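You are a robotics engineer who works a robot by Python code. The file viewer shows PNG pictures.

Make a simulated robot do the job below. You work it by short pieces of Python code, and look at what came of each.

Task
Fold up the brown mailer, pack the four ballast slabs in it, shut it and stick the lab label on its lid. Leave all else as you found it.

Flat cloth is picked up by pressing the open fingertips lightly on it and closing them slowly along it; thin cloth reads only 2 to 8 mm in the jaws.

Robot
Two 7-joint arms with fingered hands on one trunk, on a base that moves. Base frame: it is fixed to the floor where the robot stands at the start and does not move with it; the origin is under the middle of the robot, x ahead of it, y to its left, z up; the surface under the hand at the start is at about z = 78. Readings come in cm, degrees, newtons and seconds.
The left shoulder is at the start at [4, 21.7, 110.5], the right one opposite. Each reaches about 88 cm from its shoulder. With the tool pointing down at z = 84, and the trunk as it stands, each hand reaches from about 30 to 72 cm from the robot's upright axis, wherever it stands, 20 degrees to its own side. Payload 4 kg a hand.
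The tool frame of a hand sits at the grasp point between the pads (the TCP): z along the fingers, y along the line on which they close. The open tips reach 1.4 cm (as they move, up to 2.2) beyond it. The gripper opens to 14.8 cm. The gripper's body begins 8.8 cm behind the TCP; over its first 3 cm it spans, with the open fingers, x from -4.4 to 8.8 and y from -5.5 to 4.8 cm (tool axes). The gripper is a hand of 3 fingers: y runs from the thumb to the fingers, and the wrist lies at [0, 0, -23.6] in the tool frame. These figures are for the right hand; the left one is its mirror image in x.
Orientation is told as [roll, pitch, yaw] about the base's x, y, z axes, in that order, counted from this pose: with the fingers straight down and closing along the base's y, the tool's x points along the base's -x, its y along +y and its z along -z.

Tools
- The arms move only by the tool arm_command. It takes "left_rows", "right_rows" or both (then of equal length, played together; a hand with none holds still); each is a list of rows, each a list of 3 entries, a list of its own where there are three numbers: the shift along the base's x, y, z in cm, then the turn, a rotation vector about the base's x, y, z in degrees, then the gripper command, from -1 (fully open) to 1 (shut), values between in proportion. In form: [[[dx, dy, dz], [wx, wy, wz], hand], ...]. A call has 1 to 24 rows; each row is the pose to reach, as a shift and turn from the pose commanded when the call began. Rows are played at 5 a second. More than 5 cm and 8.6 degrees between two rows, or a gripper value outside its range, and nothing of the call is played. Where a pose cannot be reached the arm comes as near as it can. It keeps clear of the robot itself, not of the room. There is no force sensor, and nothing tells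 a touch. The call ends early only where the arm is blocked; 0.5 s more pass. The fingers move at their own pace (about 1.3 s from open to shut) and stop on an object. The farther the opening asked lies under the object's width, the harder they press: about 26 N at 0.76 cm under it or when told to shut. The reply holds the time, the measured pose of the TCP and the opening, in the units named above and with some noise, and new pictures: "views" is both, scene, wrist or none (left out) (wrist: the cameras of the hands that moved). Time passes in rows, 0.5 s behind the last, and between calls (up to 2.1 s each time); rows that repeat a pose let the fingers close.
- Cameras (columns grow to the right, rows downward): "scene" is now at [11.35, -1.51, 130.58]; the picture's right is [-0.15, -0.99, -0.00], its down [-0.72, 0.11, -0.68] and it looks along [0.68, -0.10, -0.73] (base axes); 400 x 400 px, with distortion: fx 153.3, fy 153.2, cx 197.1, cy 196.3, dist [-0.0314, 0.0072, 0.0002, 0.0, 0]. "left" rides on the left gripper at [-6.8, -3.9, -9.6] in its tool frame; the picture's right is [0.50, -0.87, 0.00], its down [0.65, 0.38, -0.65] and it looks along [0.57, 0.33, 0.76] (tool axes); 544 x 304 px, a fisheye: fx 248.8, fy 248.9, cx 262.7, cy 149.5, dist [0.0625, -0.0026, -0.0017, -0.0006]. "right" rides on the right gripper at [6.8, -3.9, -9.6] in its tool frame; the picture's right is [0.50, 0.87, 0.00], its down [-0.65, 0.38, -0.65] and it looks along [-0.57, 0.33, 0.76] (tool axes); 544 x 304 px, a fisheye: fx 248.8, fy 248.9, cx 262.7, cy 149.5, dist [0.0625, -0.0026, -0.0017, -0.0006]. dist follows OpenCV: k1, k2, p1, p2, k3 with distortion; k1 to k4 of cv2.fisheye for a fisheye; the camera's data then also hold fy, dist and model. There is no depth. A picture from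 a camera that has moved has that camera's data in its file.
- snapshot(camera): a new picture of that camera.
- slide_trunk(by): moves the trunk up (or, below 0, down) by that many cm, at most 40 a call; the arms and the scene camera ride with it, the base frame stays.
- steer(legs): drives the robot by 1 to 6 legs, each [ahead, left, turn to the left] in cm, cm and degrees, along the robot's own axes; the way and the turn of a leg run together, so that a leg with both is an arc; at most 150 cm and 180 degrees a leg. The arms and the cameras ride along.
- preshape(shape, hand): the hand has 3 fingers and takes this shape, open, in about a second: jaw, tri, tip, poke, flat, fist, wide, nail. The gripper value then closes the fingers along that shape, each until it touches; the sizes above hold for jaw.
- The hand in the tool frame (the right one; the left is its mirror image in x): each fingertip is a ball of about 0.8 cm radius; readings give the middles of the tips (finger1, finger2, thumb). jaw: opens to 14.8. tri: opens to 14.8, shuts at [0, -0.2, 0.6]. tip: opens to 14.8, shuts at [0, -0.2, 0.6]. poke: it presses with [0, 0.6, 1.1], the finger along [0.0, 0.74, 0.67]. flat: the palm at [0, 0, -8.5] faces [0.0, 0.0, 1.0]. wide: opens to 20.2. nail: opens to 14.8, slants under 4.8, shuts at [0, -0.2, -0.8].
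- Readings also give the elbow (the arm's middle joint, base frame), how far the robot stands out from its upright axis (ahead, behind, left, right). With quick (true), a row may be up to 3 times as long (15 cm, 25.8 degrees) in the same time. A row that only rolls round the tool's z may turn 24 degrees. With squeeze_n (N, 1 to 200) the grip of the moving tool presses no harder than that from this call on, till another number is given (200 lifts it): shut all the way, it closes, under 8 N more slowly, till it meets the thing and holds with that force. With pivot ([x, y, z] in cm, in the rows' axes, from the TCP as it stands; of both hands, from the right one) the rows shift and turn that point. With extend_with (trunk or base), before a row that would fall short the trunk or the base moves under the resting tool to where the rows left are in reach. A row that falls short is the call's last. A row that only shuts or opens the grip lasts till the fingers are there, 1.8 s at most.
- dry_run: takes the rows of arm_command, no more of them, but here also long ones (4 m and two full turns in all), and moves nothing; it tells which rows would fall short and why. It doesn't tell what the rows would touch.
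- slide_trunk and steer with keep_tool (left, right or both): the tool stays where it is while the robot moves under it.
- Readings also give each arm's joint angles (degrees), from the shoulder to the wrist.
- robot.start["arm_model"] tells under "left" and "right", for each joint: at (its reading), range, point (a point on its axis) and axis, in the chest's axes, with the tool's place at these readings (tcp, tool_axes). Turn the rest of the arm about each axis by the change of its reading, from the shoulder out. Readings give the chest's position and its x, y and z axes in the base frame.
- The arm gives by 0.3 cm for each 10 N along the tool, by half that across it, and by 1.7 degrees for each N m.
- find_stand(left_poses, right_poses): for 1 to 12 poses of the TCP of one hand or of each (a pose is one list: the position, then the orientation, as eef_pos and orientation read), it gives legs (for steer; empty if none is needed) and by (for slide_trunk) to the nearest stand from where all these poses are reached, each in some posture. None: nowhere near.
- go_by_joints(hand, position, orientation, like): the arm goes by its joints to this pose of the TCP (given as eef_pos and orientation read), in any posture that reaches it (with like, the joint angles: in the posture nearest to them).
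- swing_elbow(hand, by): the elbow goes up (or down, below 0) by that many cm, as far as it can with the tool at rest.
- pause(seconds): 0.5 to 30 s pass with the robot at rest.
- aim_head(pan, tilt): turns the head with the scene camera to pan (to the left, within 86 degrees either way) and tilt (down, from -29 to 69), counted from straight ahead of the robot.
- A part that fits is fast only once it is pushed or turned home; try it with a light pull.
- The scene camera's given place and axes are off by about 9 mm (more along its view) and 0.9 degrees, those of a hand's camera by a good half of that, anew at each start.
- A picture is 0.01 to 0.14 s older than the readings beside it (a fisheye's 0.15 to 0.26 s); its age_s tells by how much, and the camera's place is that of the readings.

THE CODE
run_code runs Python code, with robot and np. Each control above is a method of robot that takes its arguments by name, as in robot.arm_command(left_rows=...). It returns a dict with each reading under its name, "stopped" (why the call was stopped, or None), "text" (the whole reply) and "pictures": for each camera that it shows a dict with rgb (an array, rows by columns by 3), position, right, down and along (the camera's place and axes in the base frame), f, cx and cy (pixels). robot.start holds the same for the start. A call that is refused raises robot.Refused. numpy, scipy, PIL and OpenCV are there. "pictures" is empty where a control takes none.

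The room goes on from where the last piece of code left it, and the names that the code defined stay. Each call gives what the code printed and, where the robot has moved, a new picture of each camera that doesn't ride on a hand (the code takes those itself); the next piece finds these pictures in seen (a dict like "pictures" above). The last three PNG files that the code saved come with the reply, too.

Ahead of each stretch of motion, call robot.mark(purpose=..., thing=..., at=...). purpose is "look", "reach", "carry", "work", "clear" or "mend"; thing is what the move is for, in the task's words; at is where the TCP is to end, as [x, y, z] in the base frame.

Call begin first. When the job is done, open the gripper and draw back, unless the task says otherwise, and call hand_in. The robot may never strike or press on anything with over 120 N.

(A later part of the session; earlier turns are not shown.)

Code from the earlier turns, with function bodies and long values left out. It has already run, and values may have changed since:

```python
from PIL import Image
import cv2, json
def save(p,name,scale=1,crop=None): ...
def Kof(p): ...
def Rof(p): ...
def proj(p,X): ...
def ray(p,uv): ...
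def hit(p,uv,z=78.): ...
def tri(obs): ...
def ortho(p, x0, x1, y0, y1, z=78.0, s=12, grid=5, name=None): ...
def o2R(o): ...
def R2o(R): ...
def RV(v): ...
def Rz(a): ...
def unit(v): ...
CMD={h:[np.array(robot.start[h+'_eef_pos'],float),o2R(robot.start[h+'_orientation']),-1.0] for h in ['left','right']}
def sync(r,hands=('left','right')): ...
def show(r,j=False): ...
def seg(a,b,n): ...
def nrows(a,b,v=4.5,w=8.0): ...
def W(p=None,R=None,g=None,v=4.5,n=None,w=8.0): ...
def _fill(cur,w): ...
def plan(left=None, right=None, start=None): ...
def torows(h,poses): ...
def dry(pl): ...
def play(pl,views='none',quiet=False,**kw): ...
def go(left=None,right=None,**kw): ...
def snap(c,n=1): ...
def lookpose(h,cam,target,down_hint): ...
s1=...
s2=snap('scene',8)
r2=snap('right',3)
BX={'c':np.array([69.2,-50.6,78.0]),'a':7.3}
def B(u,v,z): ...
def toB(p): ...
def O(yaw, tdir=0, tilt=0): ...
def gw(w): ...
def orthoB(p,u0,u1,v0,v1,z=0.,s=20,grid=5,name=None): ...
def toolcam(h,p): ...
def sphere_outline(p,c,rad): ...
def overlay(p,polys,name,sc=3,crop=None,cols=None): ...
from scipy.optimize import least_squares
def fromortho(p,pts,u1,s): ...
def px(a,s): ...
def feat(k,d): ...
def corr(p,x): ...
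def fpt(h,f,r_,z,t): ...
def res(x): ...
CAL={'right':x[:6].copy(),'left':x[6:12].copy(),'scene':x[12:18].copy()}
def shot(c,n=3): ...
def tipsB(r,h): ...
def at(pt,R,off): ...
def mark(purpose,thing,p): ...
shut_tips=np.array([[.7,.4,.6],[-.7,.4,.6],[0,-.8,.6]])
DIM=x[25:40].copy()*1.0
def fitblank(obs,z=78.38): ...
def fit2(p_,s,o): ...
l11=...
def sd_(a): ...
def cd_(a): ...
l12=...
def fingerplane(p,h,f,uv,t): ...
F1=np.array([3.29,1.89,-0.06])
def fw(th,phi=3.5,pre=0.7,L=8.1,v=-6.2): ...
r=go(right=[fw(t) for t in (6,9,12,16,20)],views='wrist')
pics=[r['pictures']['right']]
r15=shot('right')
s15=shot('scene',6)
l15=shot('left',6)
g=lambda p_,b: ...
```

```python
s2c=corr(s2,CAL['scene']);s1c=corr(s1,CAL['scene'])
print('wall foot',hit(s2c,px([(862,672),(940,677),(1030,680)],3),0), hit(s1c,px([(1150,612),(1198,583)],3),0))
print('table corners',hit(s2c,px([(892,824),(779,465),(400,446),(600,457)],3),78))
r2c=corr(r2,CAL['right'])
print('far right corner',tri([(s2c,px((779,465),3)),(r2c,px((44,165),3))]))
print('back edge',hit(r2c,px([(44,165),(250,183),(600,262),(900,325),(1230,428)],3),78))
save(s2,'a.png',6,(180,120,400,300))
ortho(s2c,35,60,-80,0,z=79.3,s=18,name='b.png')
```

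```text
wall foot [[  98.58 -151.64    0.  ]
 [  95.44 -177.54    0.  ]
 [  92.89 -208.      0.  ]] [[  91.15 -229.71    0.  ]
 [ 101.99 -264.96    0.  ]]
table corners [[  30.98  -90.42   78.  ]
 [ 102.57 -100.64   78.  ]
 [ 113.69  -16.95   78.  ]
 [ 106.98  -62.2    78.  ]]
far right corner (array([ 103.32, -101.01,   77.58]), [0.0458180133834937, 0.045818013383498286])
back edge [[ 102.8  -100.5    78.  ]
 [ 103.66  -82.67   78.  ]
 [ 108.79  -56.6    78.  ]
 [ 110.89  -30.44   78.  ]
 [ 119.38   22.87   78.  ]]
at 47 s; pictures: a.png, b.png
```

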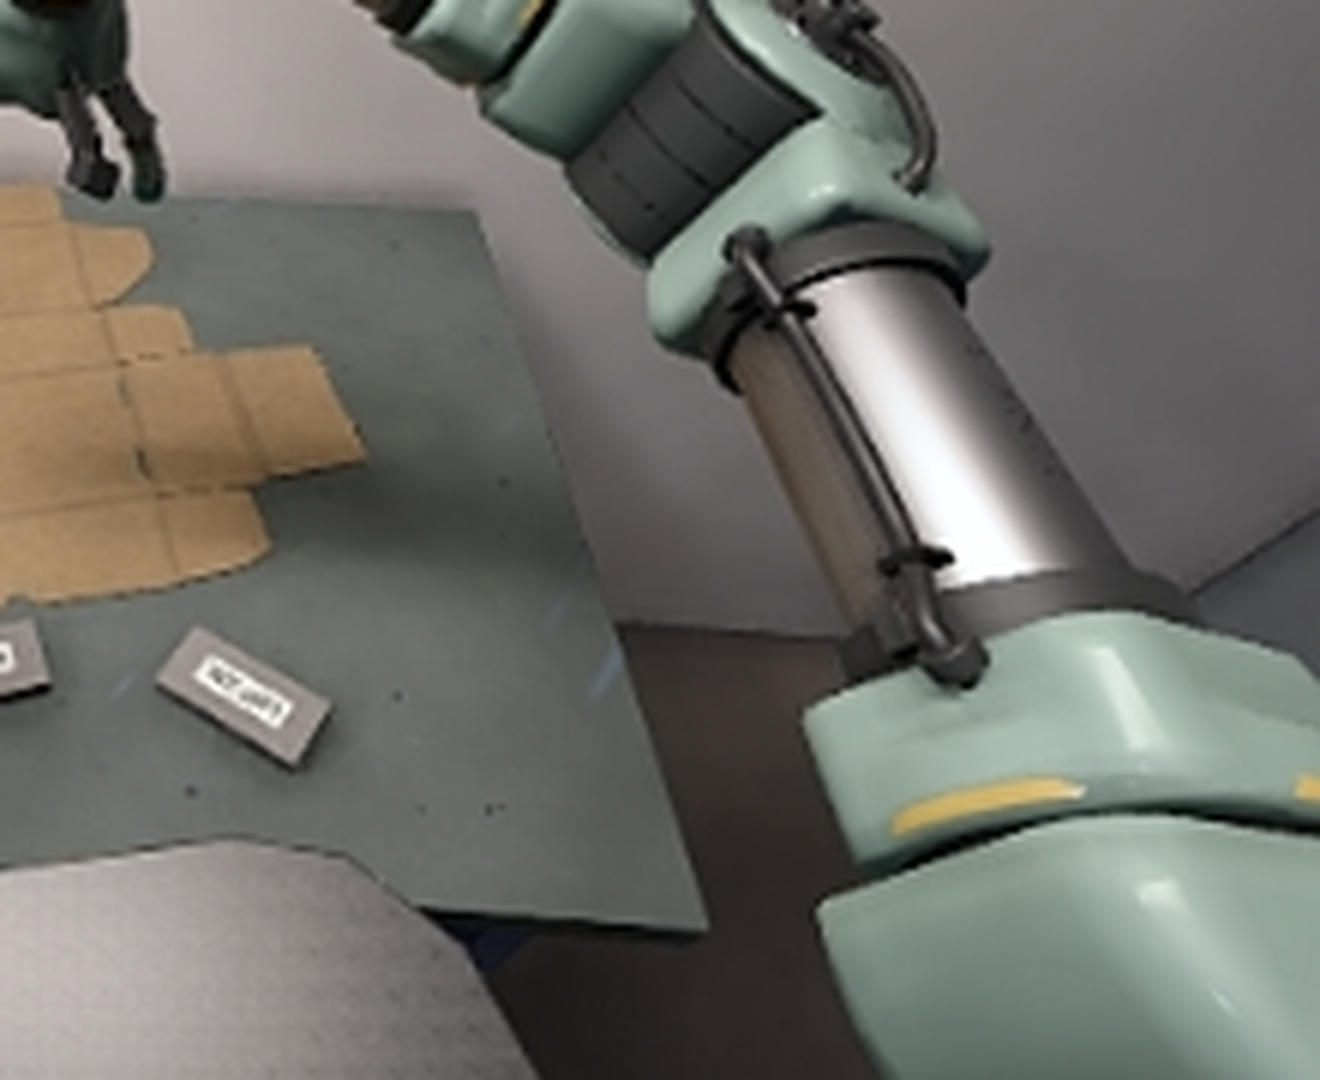

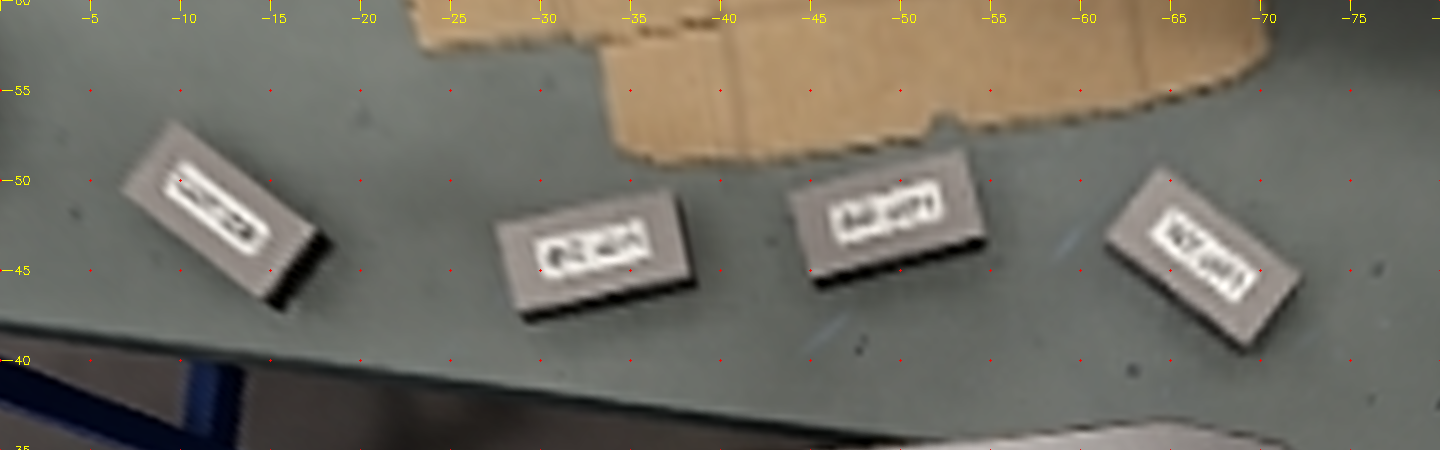

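```python
TA=-8.0
def TB(s,t): return Rz(TA)@np.array([s,t,0])+[0,0,78.0]
def toT(p): return (np.array(p,float)-[0,0,78])@Rz(TA)
BX['c']=np.array([70.65,-50.2,78.0]);BX['a']=11.8
print(toT(BX['c']))
RL=CMD['left'][1]
low=shut_tips[np.argmin((shut_tips@RL.T)[:,2])]*[.7,.7,1]
TC=np.array([0,0,-0.07])
L=[W(CMD['left'][0]+[0,0,2.0]),W(at((1,3.5,2.2),RL,low)),W(at((1,3.5,0.55),RL,low),v=.8)]
Rr=[W(at((-11.3,-5.5,3),O(30),TC),O(30)),W(at((-11.3,-4.5,2),O(30),TC)),W(at((-11.3,-4.5,0.6),O(30),TC))]
s0,t0,_=toT(BX['c'])
for k,(dt,da) in enumerate([(.4,1.2),(1.2,3.2),(2.4,5.8),(3.8,8.6),(5.4,11.4),(7.2,14.2),(9.2,16.8),(11.4,18.8),(13.8,19.8),(16.2,19.8),(18,19.8)]):
    BX['c']=TB(s0,t0-dt);BX['a']=11.8-da
    L.append(W(at((1,3.5,0.55),RL,low)));Rr.append(W(at((-11.3,-4.5,0.6),O(30),TC),O(30)))
pl=plan(left=L,right=Rr);d=dry(pl)
if 'every row' in d['text']:
    mark('carry','brown mailer, to the table edge',Rr[-1]['p'])
    r=play(pl);print(tipsB(r,'left'),tipsB(r,'right'))
    s16=shot('scene',6);orthoB(s16,-30,45,-40,40,z=.3,s=14,name='a.png');r16=shot('right');save(r16,'b.png',2.5)
```

```text
[ 76.95 -39.88   0.  ]
17 rows; every row is in reach
left fingertips at the last pose, as now bent (base frame): [[69.8, -64.8, 78.7], [70.0, -65.6, 79.1], [70.7, -65.0, 78.9]]
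right fingertips at the last pose, as now bent (base frame): [[52.6, -70.6, 78.7], [58.7, -68.1, 78.7], [57.8, -74.6, 78.8]]
t 50.9 stopped None
  left [ 69.87 -64.6   79.76] [-10.2, 33.7, 98.1] w 0.0 err [0.07 0.13 0.41] 0.2 ('J', [76.5, 2.8, -87.2, 60.4, -110.2, 59.5, 43.9], 'elb', [44.32, -32.46, 102.04])
  right [ 56.31 -70.89  78.91] [0.7, -0.7, 22.2] w 6.01 err [-0.02  0.02  0.38] 1.0 ('J', [87.6, 40.1, -101.6, 105.5, -122.8, 91.5, 112.6], 'elb', [44.88, -96.06, 108.94])
[[1.1  3.57 1.07]
 [1.54 2.88 1.59]
 [2.01 3.63 1.51]] [[-15.13  -4.52   1.02]
 [ -9.5   -1.17   1.12]
 [ -9.46  -7.76   0.95]]
at 51 s; pictures: scene, a.png, b.png
```

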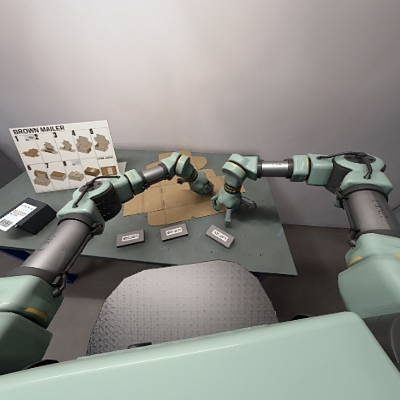

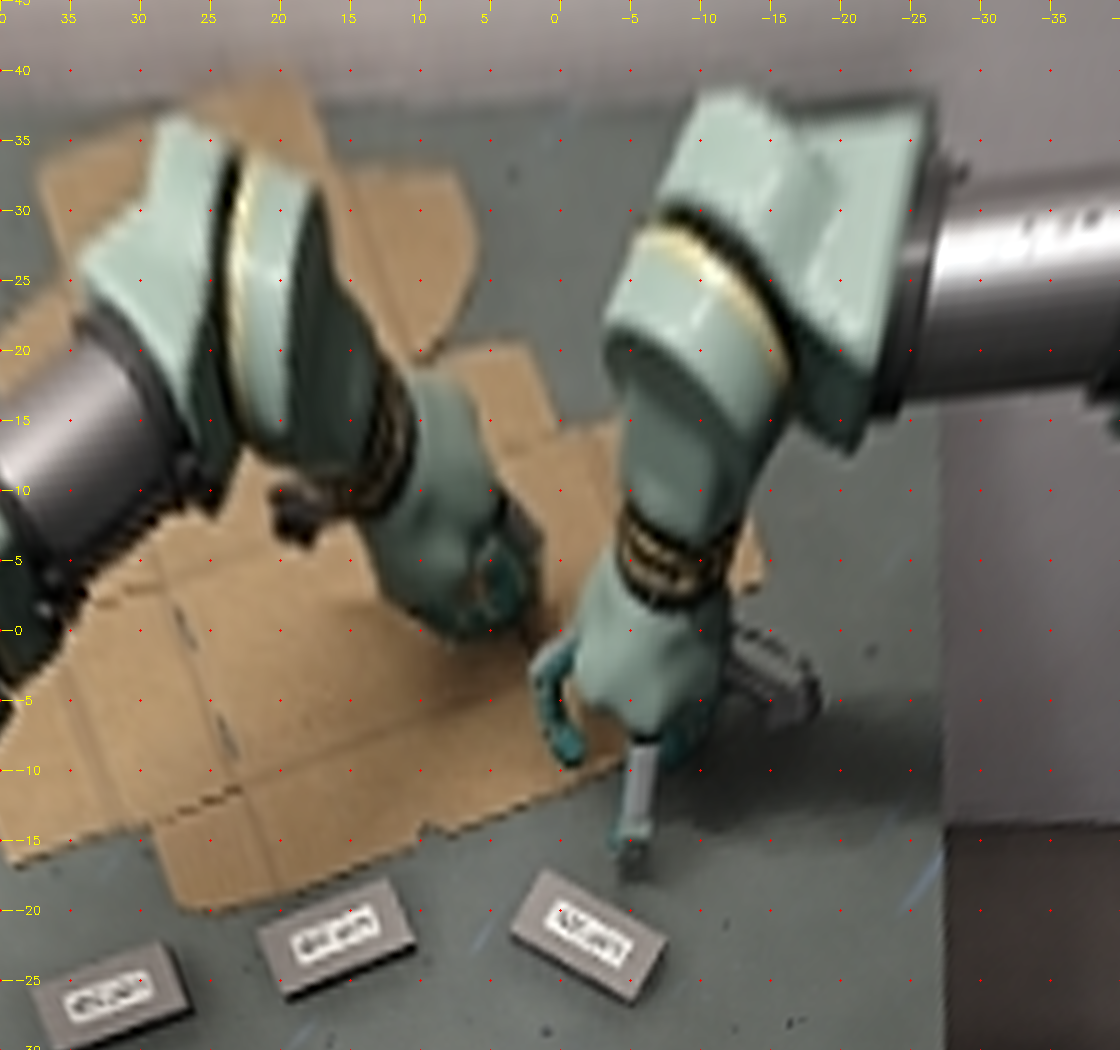

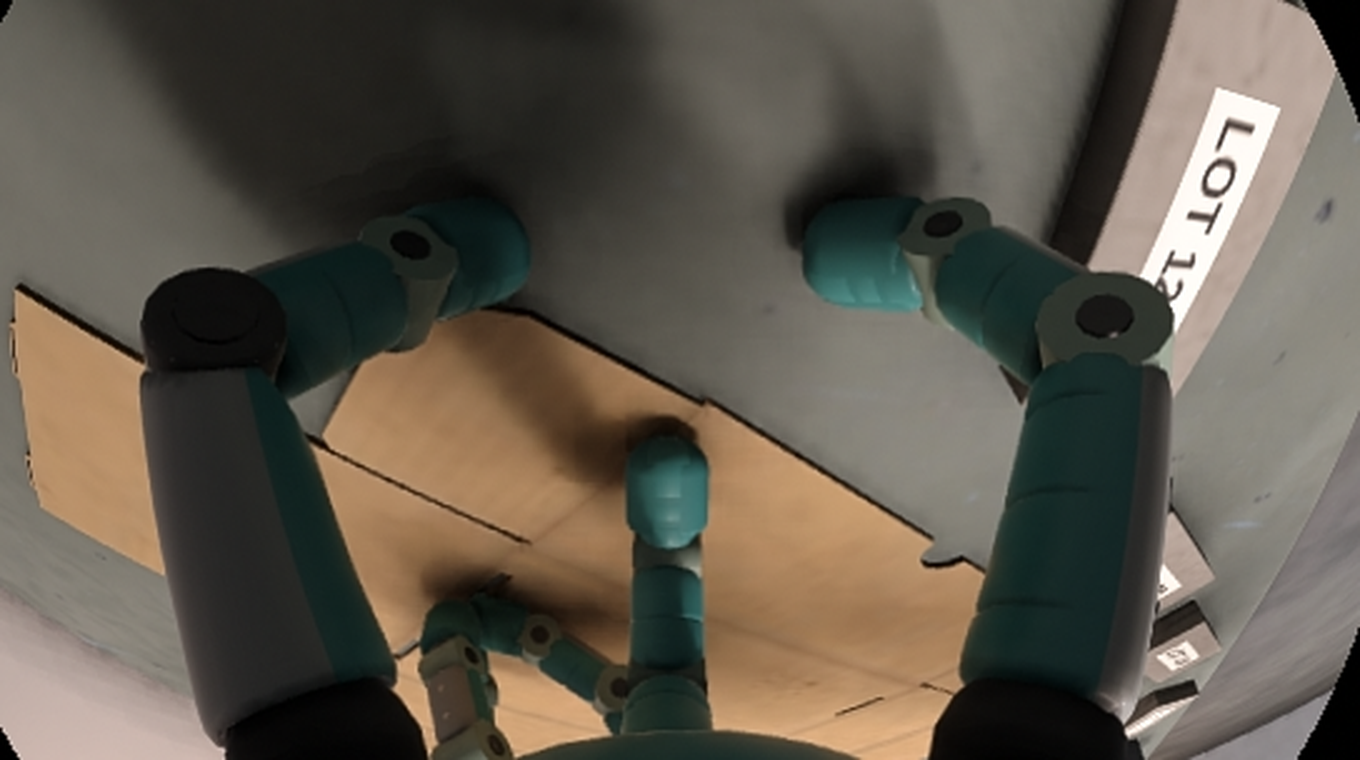

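```python
BX['c']=TB(75.3,-44.4);BX['a']=13.2
fit2(r16,2.5,dict(FER=(706,400),AR=(528,542),IFR=(17,287),IBR=(42,507),AL=(921,686),S1L=(884,699),S2L=(838,714),S1R=(511,577)))
print(BX)
l16=shot('left');save(l16,'a.png',2.5)
orthoB(s16,-30,45,-40,40,z=.3,s=14,name='b.png')
```

```text
fit [ 70.26 -53.33  12.67  78.5   -1.11] res [ 0.4 -0.   1.3  1.2 -0.8  0.6 -0.   0.   0.1 -1.  -0.4 -1.1 -0.6 -0.1 -1.  -0.8]
{'c': array([ 68.39, -54.45,  78.  ]), 'a': 13.2}
at 51 s; pictures: a.png, b.png
```

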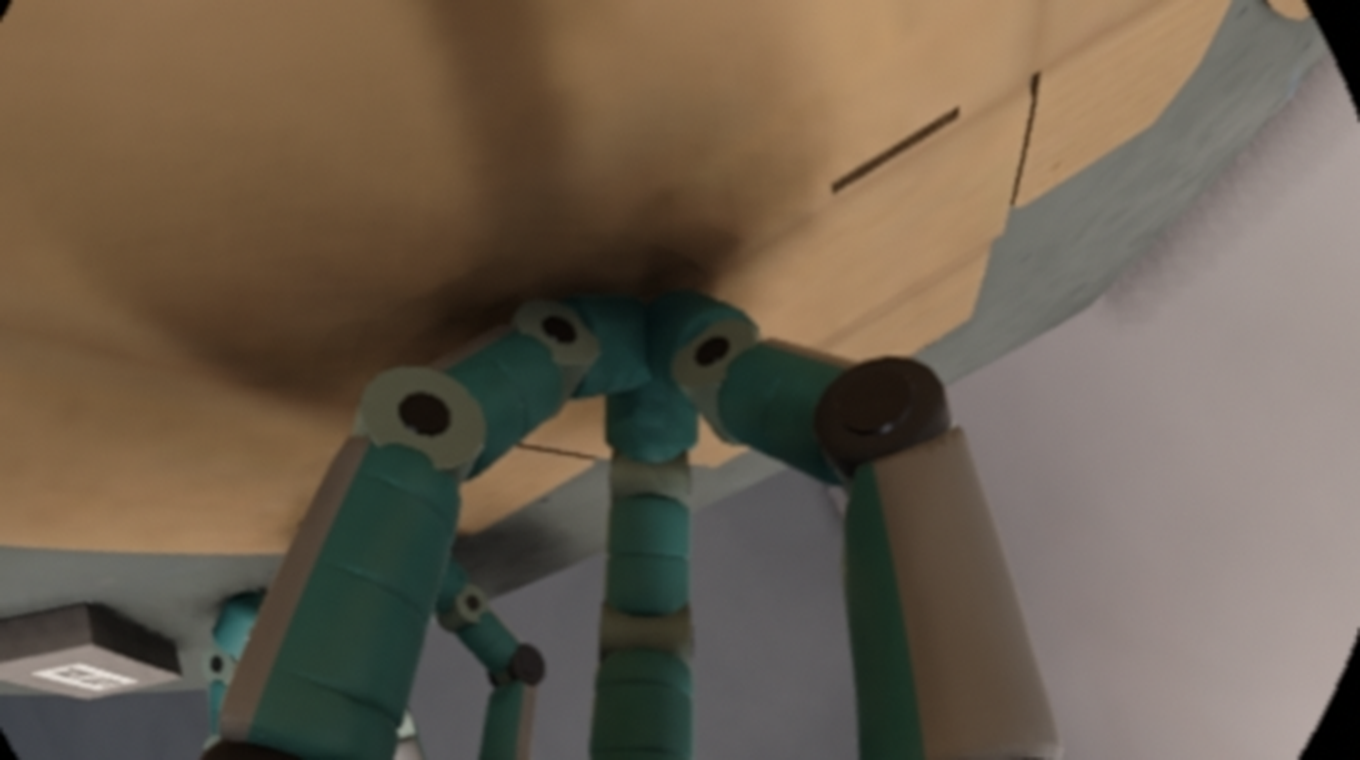

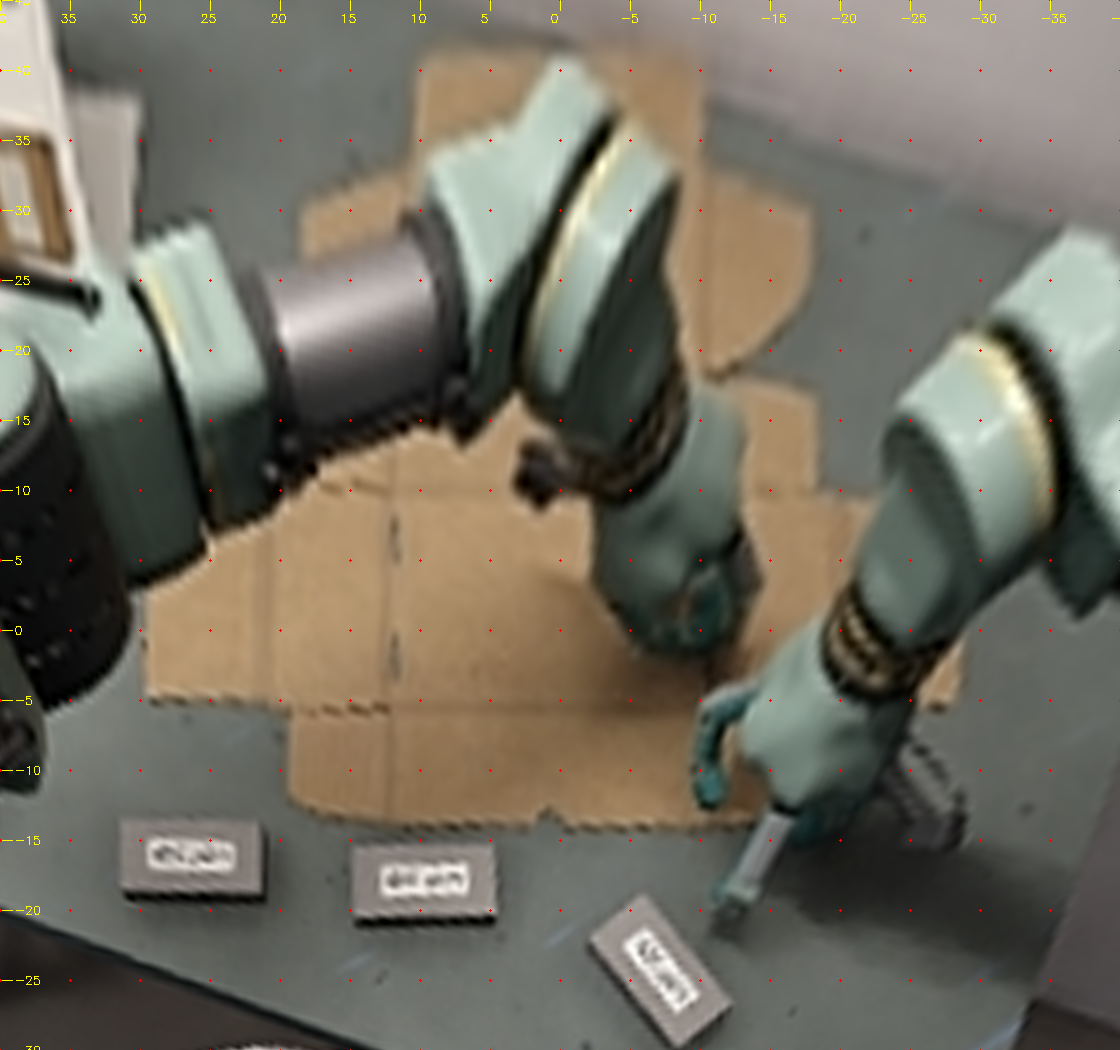

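```python
BX['c']=np.array([70.22,-53.35,78.0]);BX['a']=12.7
RL=O(90,105,35);low=shut_tips[np.argmin((shut_tips@RL.T)[:,2])]*[.7,.7,1]
F1=np.array([5.02,2.9,0.6]);RR=O(30,180,3)
pL=at((4,-5,0.0),RL,low)
def fw(th,phi,pre,L=8.15,Hu=-7.82,v=-7.3):
    al=44-(phi-3)
    R=O(30,180,phi);return W(at((Hu-(L-pre)*cd_(th)-.8*cd_(al),v,0.4+(L-pre)*sd_(th)+.8*sd_(al)),R,F1),R)
L=[W(CMD['left'][0]+[0,0,2.0]),W(pL+[0,0,2.4],RL),W(pL+[0,0,1]),W(pL,v=.8),W(),W()]
Rr=[W(CMD['right'][0]+[0,0,3.2]),W(at((-17.6,-7.5,3),RR,F1),RR,gw(10),n=3),W(at((-17.4,-7.3,2.2),RR,F1)),W(at((-17.3,-7.3,0.6),RR,F1),v=.6),W(at((-15.55,-7.3,0.6),RR,F1),v=.45)]
ws=[fw(*a) for a in [(1,7,1.05),(2.5,13,1.05),(4,20,1),(6,27,.95),(9,33,.9),(13,38,.85),(18,42,.8)]]
pl=plan(left=L[:5],right=Rr);d=dry(plan(left=L[:5],right=Rr+ws))
if 'every row' in d['text']:
    mark('mend','front wall of the brown mailer',Rr[-1]['p'])
    r=play(pl,views='wrist');pics=[r['pictures']['right']];print(tipsB(r,'right'),r['right_fingertips'])
    mark('work','front wall of the brown mailer',ws[-1]['p'])
    r=go(right=ws[:4],views='wrist');pics.append(r['pictures']['right']);print(tipsB(r,'right'),r['right_fingertips'])
    Image.fromarray(np.vstack([cv2.resize(p_['rgb'],None,fx=2.5,fy=2.5,interpolation=cv2.INTER_CUBIC) for p_ in pics])).save('a.png')
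```

```text
19 rows; every row is in reach
left fingertips at the last pose, as now bent (base frame): [[75.3, -57.5, 78.0], [75.6, -58.3, 78.6], [76.2, -57.5, 78.5]]
right fingertips at the last pose, as now bent (base frame): [[57.6, -63.9, 82.7], [60.9, -59.7, 86.5], [62.5, -66.1, 86.5]]
t 54.0 stopped None
  left [ 75.4  -57.58  79.74] [-10.1, 33.7, 99.5] w 0.0 err [ 0.   -0.21  0.94] 0.2 ('J', [76.9, 2.0, -83.3, 40.5, -100.1, 63.9, 20.5], 'elb', [44.37, -33.16, 102.48])
  right [ 62.13 -62.74  79.69] [-1.1, -2.0, 42.9] w 10.13 err [-0.14 -0.11  0.19] 0.7 ('J', [89.2, 24.9, -102.4, 87.8, -119.1, 90.5, 89.5], 'elb', [48.48, -87.03, 109.72])
[[-16.06  -7.23   0.94]
 [ -7.08  -2.37   1.2 ]
 [ -7.03 -12.41   1.22]] [[5.22, 3.21, 0.51], [-4.99, 2.9, 0.61], [0.02, -5.81, 0.58]]
t 55.5 stopped None
  left [ 75.45 -57.6   79.74] [-10.2, 33.7, 99.4] w 0.0 err [ 0.05 -0.23  0.94] 0.2 ('J', [77.1, 2.0, -83.3, 40.7, -100.1, 64.0, 20.6], 'elb', [44.12, -32.92, 102.54])
  right [ 61.07 -62.96  82.58] [-13.8, -22.6, 45.7] w 10.08 err [-0.18 -0.1  -0.01] 0.8 ('J', [91.3, 33.0, -104.7, 114.8, -146.5, 85.0, 117.9], 'elb', [46.6, -92.27, 110.2])
[[-15.99  -7.52   1.42]
 [ -8.22  -2.35   5.31]
 [ -8.17 -12.39   5.33]] [[5.12, 2.8, 0.64], [-4.99, 2.9, 0.61], [0.02, -5.81, 0.58]]
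at 55 s; pictures: scene, a.png
```

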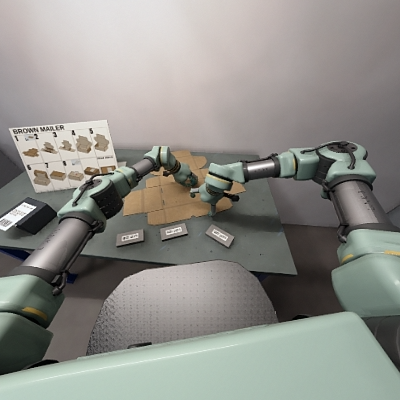

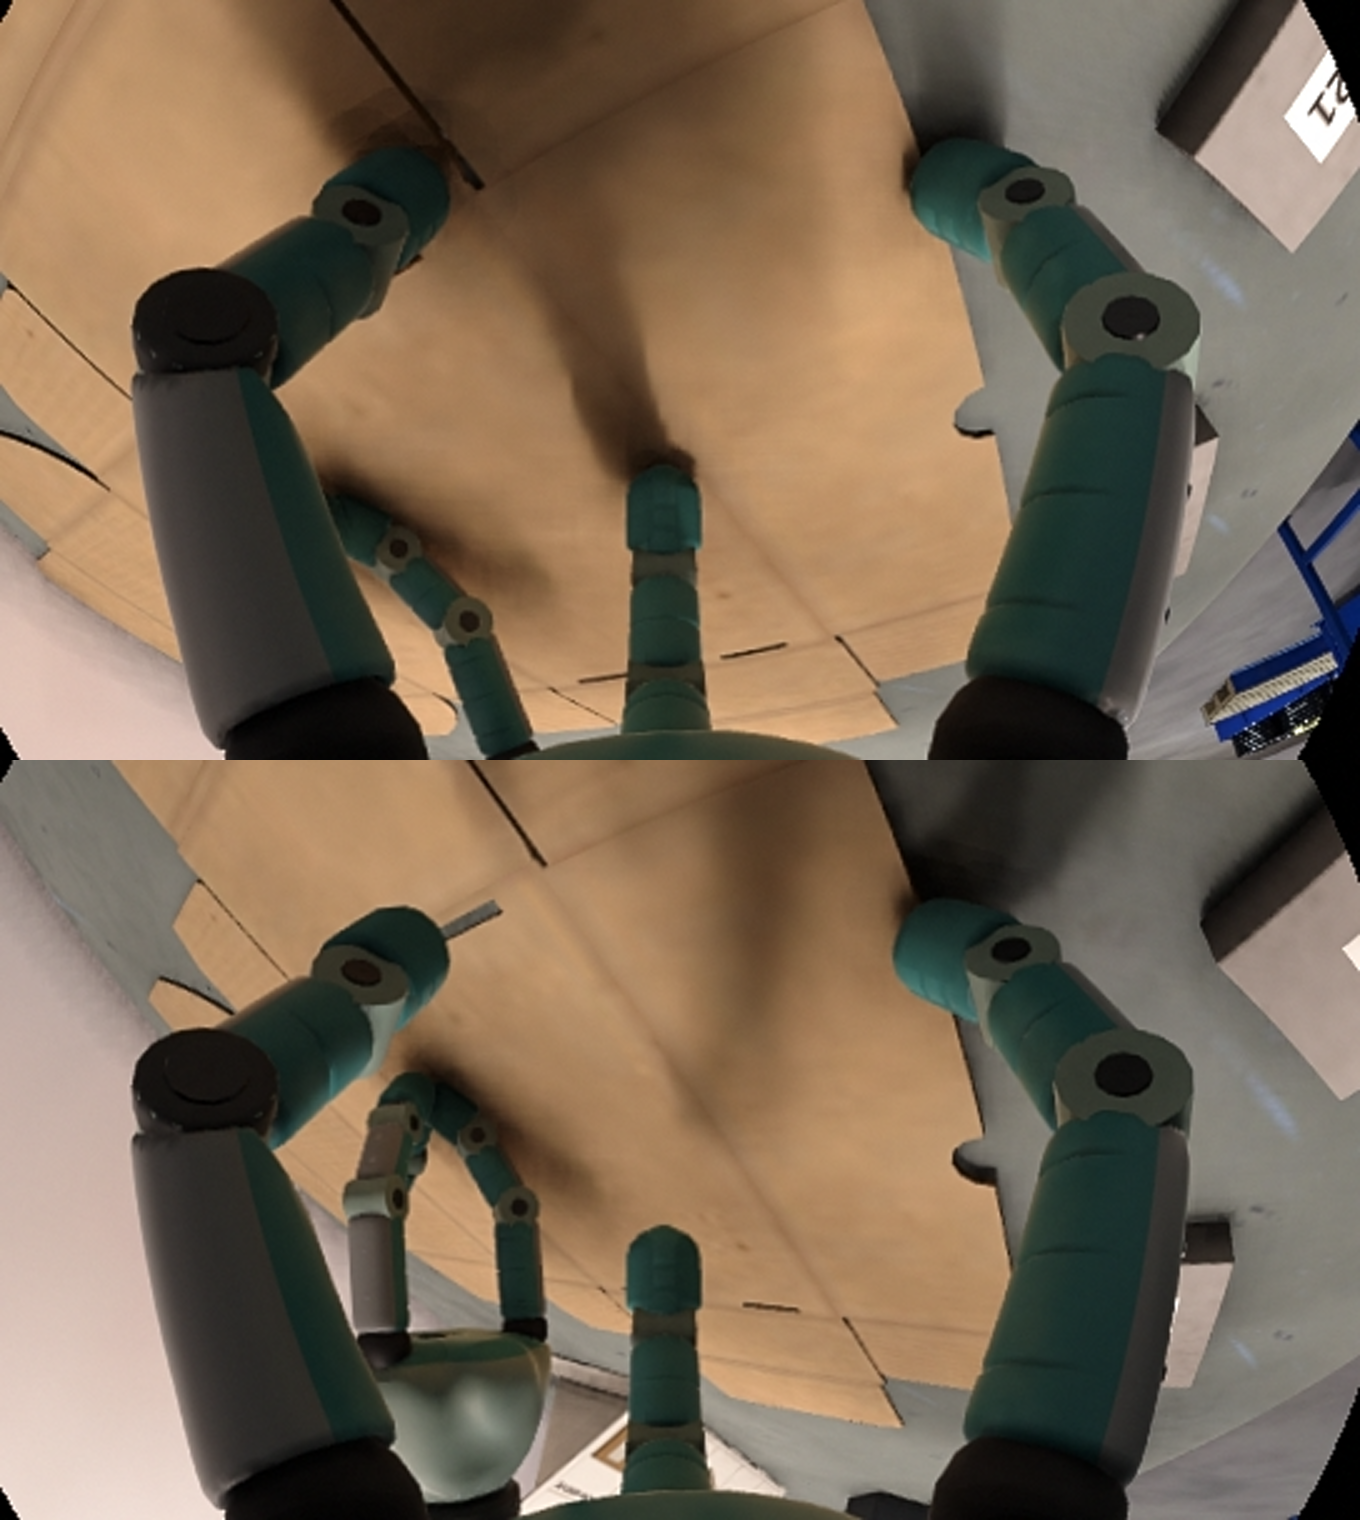

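```python
r17=shot('right',6);r17a=corr(pics[0],CAL['right'])
save(r17,'a.png',3)
l17=shot('left',6);save(l17,'b.png',2.5)
def fitcam(p_,s,o,edge,tip):
    # pose of the blank from floor marks, wall angle from points on the wall's free edge
    def f(q):
        Rb=Rz(q[2]);t=np.array([q[0],q[1],q[3]])
        e=list((proj(p_,np.array([feat(k,DIM) for k in o])@Rb.T+t)-np.array([px(v,s) for v in o.values()])).ravel())
        for uv,v in edge:
            X=np.array([-7.82-8.15*cd_(q[4]),v,8.15*sd_(q[4])])@Rb.T+t
            e+=list(proj(p_,X)[0]-px(uv,s))
        return np.array(e)
    so=least_squares(f,[*BX['c'][:2],BX['a'],78.4,0],loss='soft_l1');q=so.x
    print('fit',q,'res',np.round(so.fun,1),'tip rel',(tip-[q[0],q[1],q[3]])@Rz(q[2]))
fitcam(r17a,2.5,dict(AR=(482,187),AL=(837,636),S1L=(787,645),S2L=(721,657),S4L=(580,681),OFL=(877,693),IFL=(898,729),HR=(109,489)),[((984,388),-1.12),((993,431),1.12)],B(-16.06,-7.23,.94))
fitcam(r17,2.5,dict(AR=(546,105),S1R=(498,146),AL=(844,558),S1L=(798,549),S2L=(743,545),OFL=(884,626),IFL=(903,665),OBR=(177,92)),[((984,380),-1.12),((994,423),1.12)],B(-15.99,-7.52,1.42))
```

```text
fit [ 70.24 -53.34  12.27  78.54  -1.28] res [ 0.1  0.9 -0.1  0.2 -0.3 -0.3  0.   0.2 -0.8 -0.   1.  -1.6 -0.3 -1.  -0.7  0.1  0.  -1.9  0.5  0.9] tip rel [-16.03  -7.36   0.4 ]
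fit [ 70.18 -53.55  12.66  78.64   1.2 ] res [-0.9  0.8  0.2  0.1 -0.1  0.2  0.2  0.3 -0.5 -0.9  0.4 -0.9 -0.   0.9  0.6 -1.3  0.  -1.3  0.3  1.7] tip rel [-15.9   -7.34   0.78]
at 55 s; pictures: a.png, b.png
```

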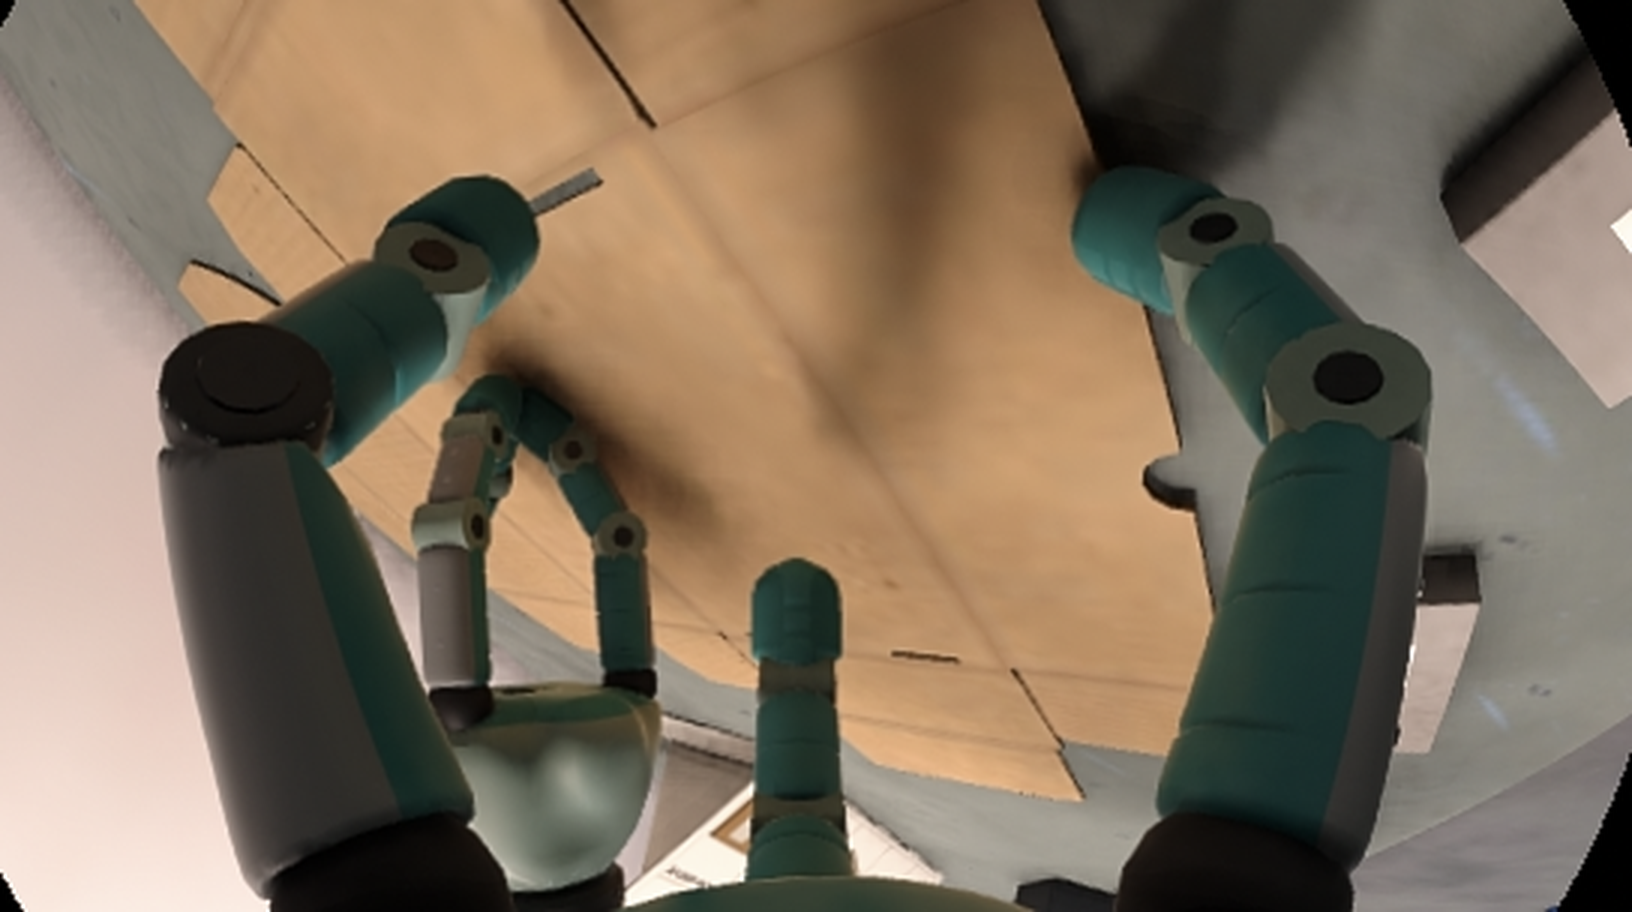

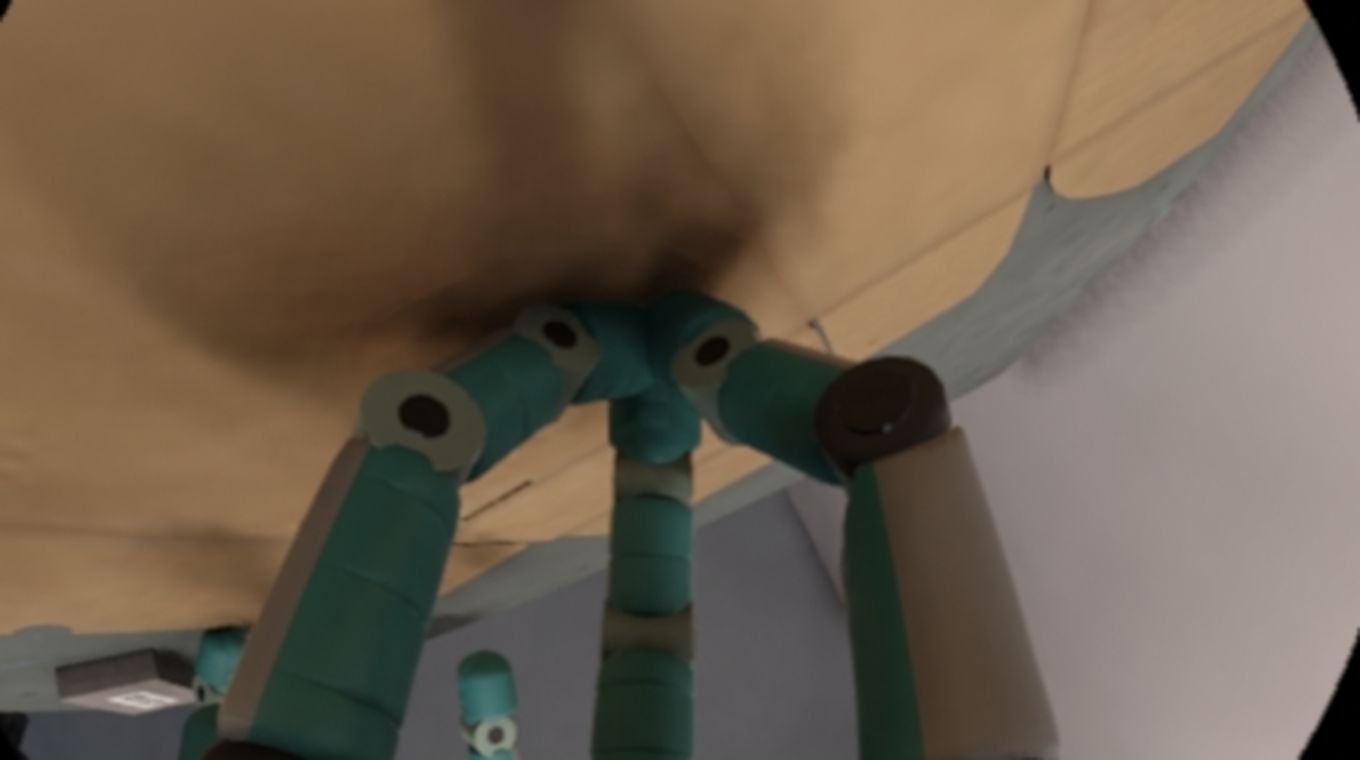

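```python
NP=F1+np.array([0,0,.8])
n0=toB(CMD['right'][0]+CMD['right'][1]@NP);print(n0)
def fw(th,phi,pre=0.05):
    R=O(30,180,phi);L=8.15
    return W(at((n0[0]+L*(cd_(2.5)-cd_(th))+pre*cd_(th),n0[1],n0[2]+L*(sd_(th)-sd_(2.5))-pre*sd_(th)),R,NP),R)
r=go(right=[fw(4,30),fw(6.5,34)],views='wrist');pics=[r['pictures']['right']];print(tipsB(r,'right'),r['right_fingertips'])
save(pics[0],'a.png',3)
```

```text
[-15.37  -7.3    0.71]
t 56.6 stopped None
  left [ 75.61 -57.56  79.68] [-10.2, 33.6, 99.3] w 0.0 err [ 0.21 -0.19  0.88] 0.3 ('J', [77.1, 2.0, -83.2, 40.6, -100.1, 63.9, 20.5], 'elb', [44.12, -32.92, 102.54])
  right [ 60.64 -63.22  83.56] [-18.0, -28.2, 47.6] w 9.98 err [-0.21 -0.27 -0.12] 1.0 ('J', [91.2, 34.7, -105.9, 121.1, -156.7, 87.0, 123.6], 'elb', [46.3, -93.46, 110.47])
[[-16.08  -7.58   2.  ]
 [ -8.81  -2.5    6.62]
 [ -8.75 -12.55   6.65]] [[5.01, 2.86, 0.49], [-4.99, 2.9, 0.61], [0.02, -5.81, 0.58]]
at 57 s; pictures: scene, a.png
```

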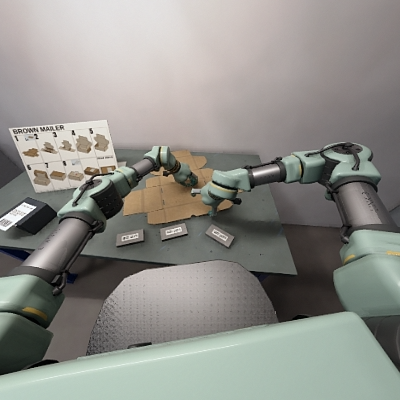

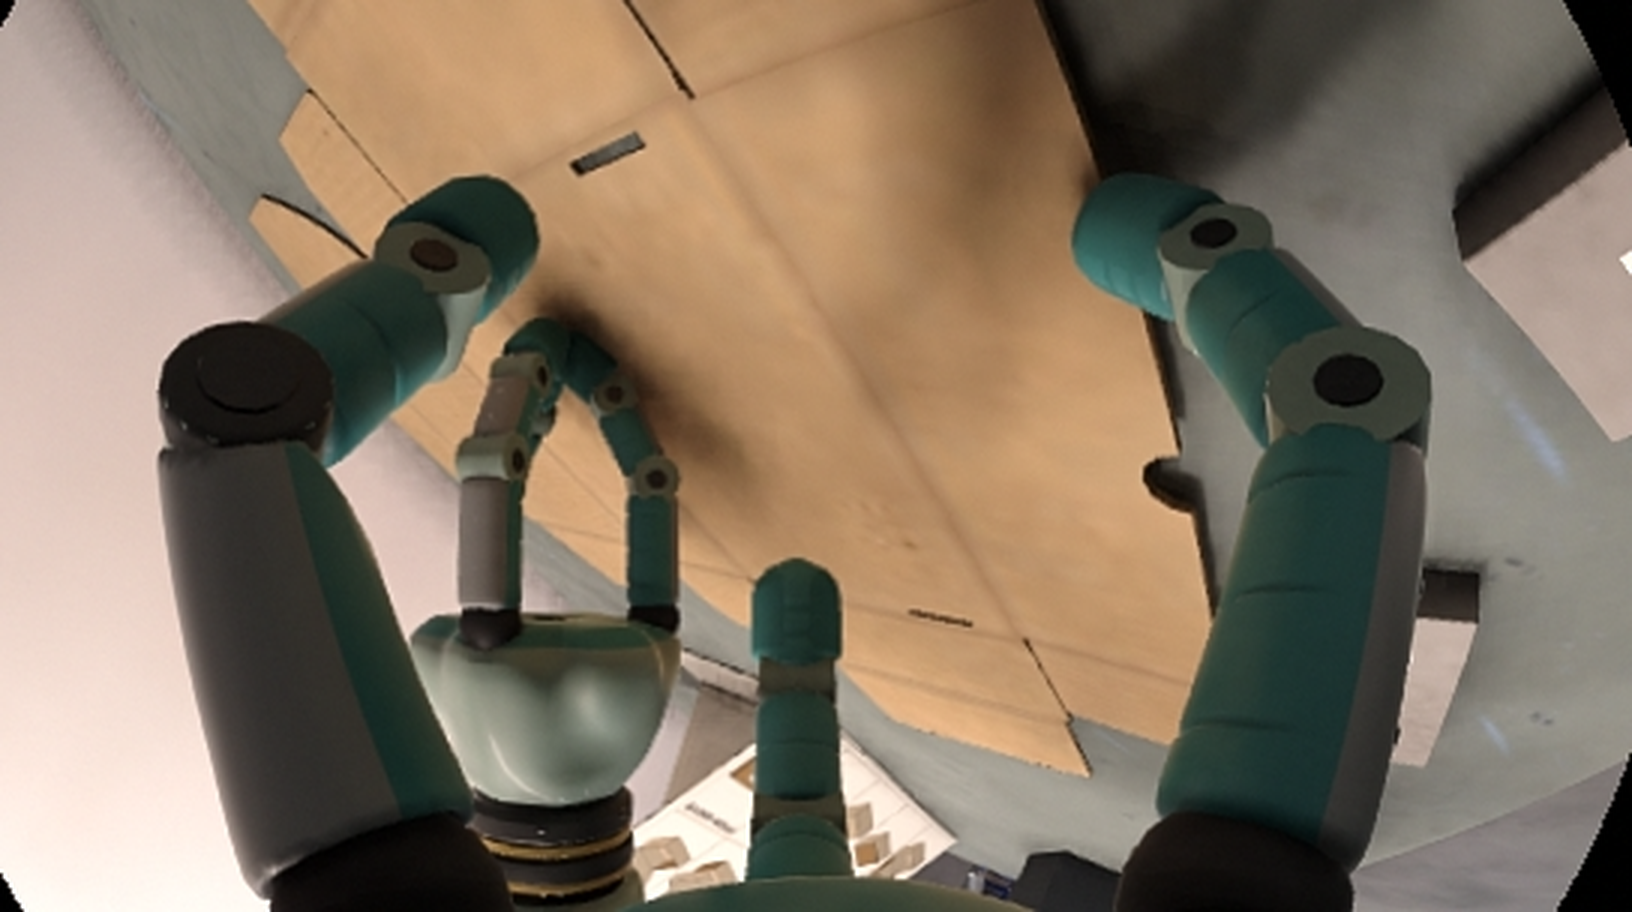

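```python
def edgecol(p,row,c0=330,c1=420):
    a=p['rgb'][row-1:row+2,c0:c1].astype(float).mean(0);m=(a[:,0]-a[:,2])/(a.sum(1)+1)>0.10
    i=np.where(m)[0];return c0+(i.max() if len(i) else -1)
e0=[edgecol(pics[0],k) for k in (30,45,125)];print(e0)
for grp in [[(9,35),(12,36)],[(16,36),(20,36)],[(25,36),(30,36)],[(36,36),(42,36)]]:
    r=go(right=[fw(*a,pre=0.1) for a in grp],views='wrist',quiet=True);pics.append(r['pictures']['right'])
    e=[edgecol(pics[-1],k) for k in (30,45,125)]
    print(grp[-1],e,tipsB(r,'right')[0],r['right_fingertips'][0],np.round(np.array(r['right_eef_pos'])-CMD['right'][0],2),r['left_eef_pos'],r['right_joint angles'][4],r['stopped'])
    if max(abs(a-b) for a,b in zip(e,e0))>6 or r['stopped']: break
Image.fromarray(np.vstack([cv2.resize(p_['rgb'],None,fx=2,fy=2,interpolation=cv2.INTER_CUBIC) for p_ in pics[-2:]])).save('a.png')
```

```text
[np.int64(402), np.int64(399), np.int64(390)]
(12, 36) [np.int64(381), np.int64(385), np.int64(401)] [-15.59  -7.36   2.71] [5.0, 2.9, 0.64] [-0.03 -0.08  0.04] [75.64, -57.55, 79.67] -160.0 None
at 58 s; pictures: scene, a.png
```

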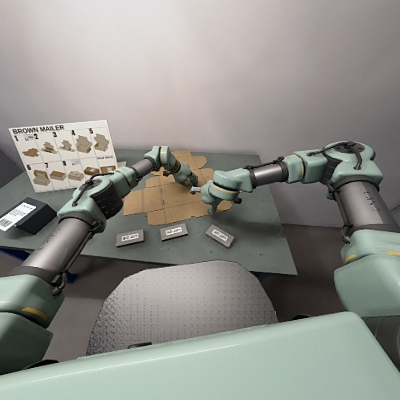

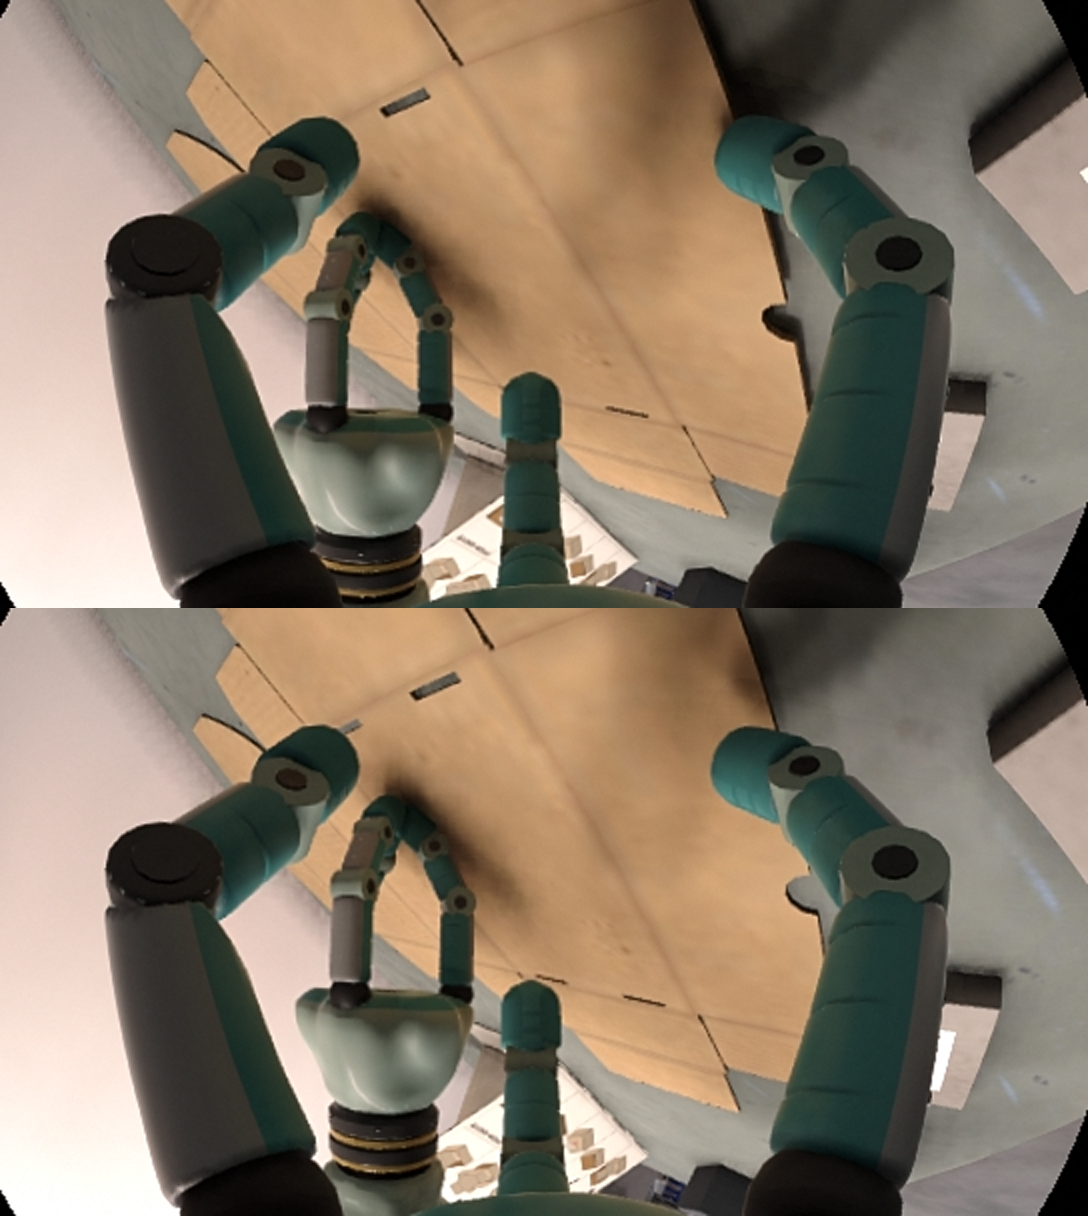

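```python
BX['c']=np.array([70.35,-53.42,78.0]);BX['a']=12.6
RL=O(90,95,35);low=shut_tips[np.argmin((shut_tips@RL.T)[:,2])]*[.7,.7,1]
pL=at((-11.3,-1.5,0.0),RL,low)
TH=np.array([0,-5.8,0.6]);RR=O(0,270,3)
L=[W(CMD['left'][0]+[0,0,2.0]),W(at((1,0,3),RL,low),RL),W(pL+[0,0,2.2]),W(pL,v=.8)]
Rr=[W(CMD['right'][0]+[0,0,1.5]),W(at((-12,-20.5,4),RR,TH),RR),W(at((-11.6,-20.3,2.8),RR,TH)),W(at((-11.6,-20.2,2.0),RR,TH))]
pl=plan(left=L,right=Rr);d=dry(pl)
if 'every row' in d['text']:
    mark('mend','right front ear of the brown mailer',Rr[-1]['p'])
    r=play(pl);print(tipsB(r,'right'),r['right_fingertips'],tipsB(r,'left'))
    r18=shot('right');save(r18,'a.png',2.5);orthoB(r18,-22,12,-32,2,z=.5,s=30,grid=1,name='b.png')
```

```text
13 rows; every row is in reach
left fingertips at the last pose, as now bent (base frame): [[59.8, -57.6, 78.2], [60.1, -58.4, 78.6], [60.7, -57.6, 78.4]]
right fingertips at the last pose, as now bent (base frame): [[56.7, -68.5, 80.5], [66.4, -66.3, 80.5], [63.5, -75.9, 80.0]]
t 61.4 stopped None
  left [ 59.82 -57.37  79.72] [-3.6, 35.1, 101.4] w 0.0 err [-0.08 -0.02  0.93] 0.3 ('J', [73.4, 21.9, -86.6, 92.4, -116.9, 61.9, 58.6], 'elb', [40.78, -20.95, 100.94])
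  right [ 62.17 -70.12  80.97] [3.1, 0.1, 12.6] w 9.89 err [-0.01 -0.08  0.07] 0.1 ('J', [87.4, 36.0, -97.2, 90.3, -118.6, 94.4, 108.9], 'elb', [46.05, -93.66, 108.84])
[[-16.63 -11.58   2.5 ]
 [ -6.64 -11.58   2.51]
 [-11.65 -20.28   2.08]] [[5.0, 2.9, 0.64], [-4.99, 2.9, 0.61], [0.02, -5.81, 0.58]] [[-11.31  -1.57   1.08]
 [-11.14  -2.48   1.63]
 [-10.44  -1.84   1.4 ]]
at 61 s; pictures: scene, a.png, b.png
```

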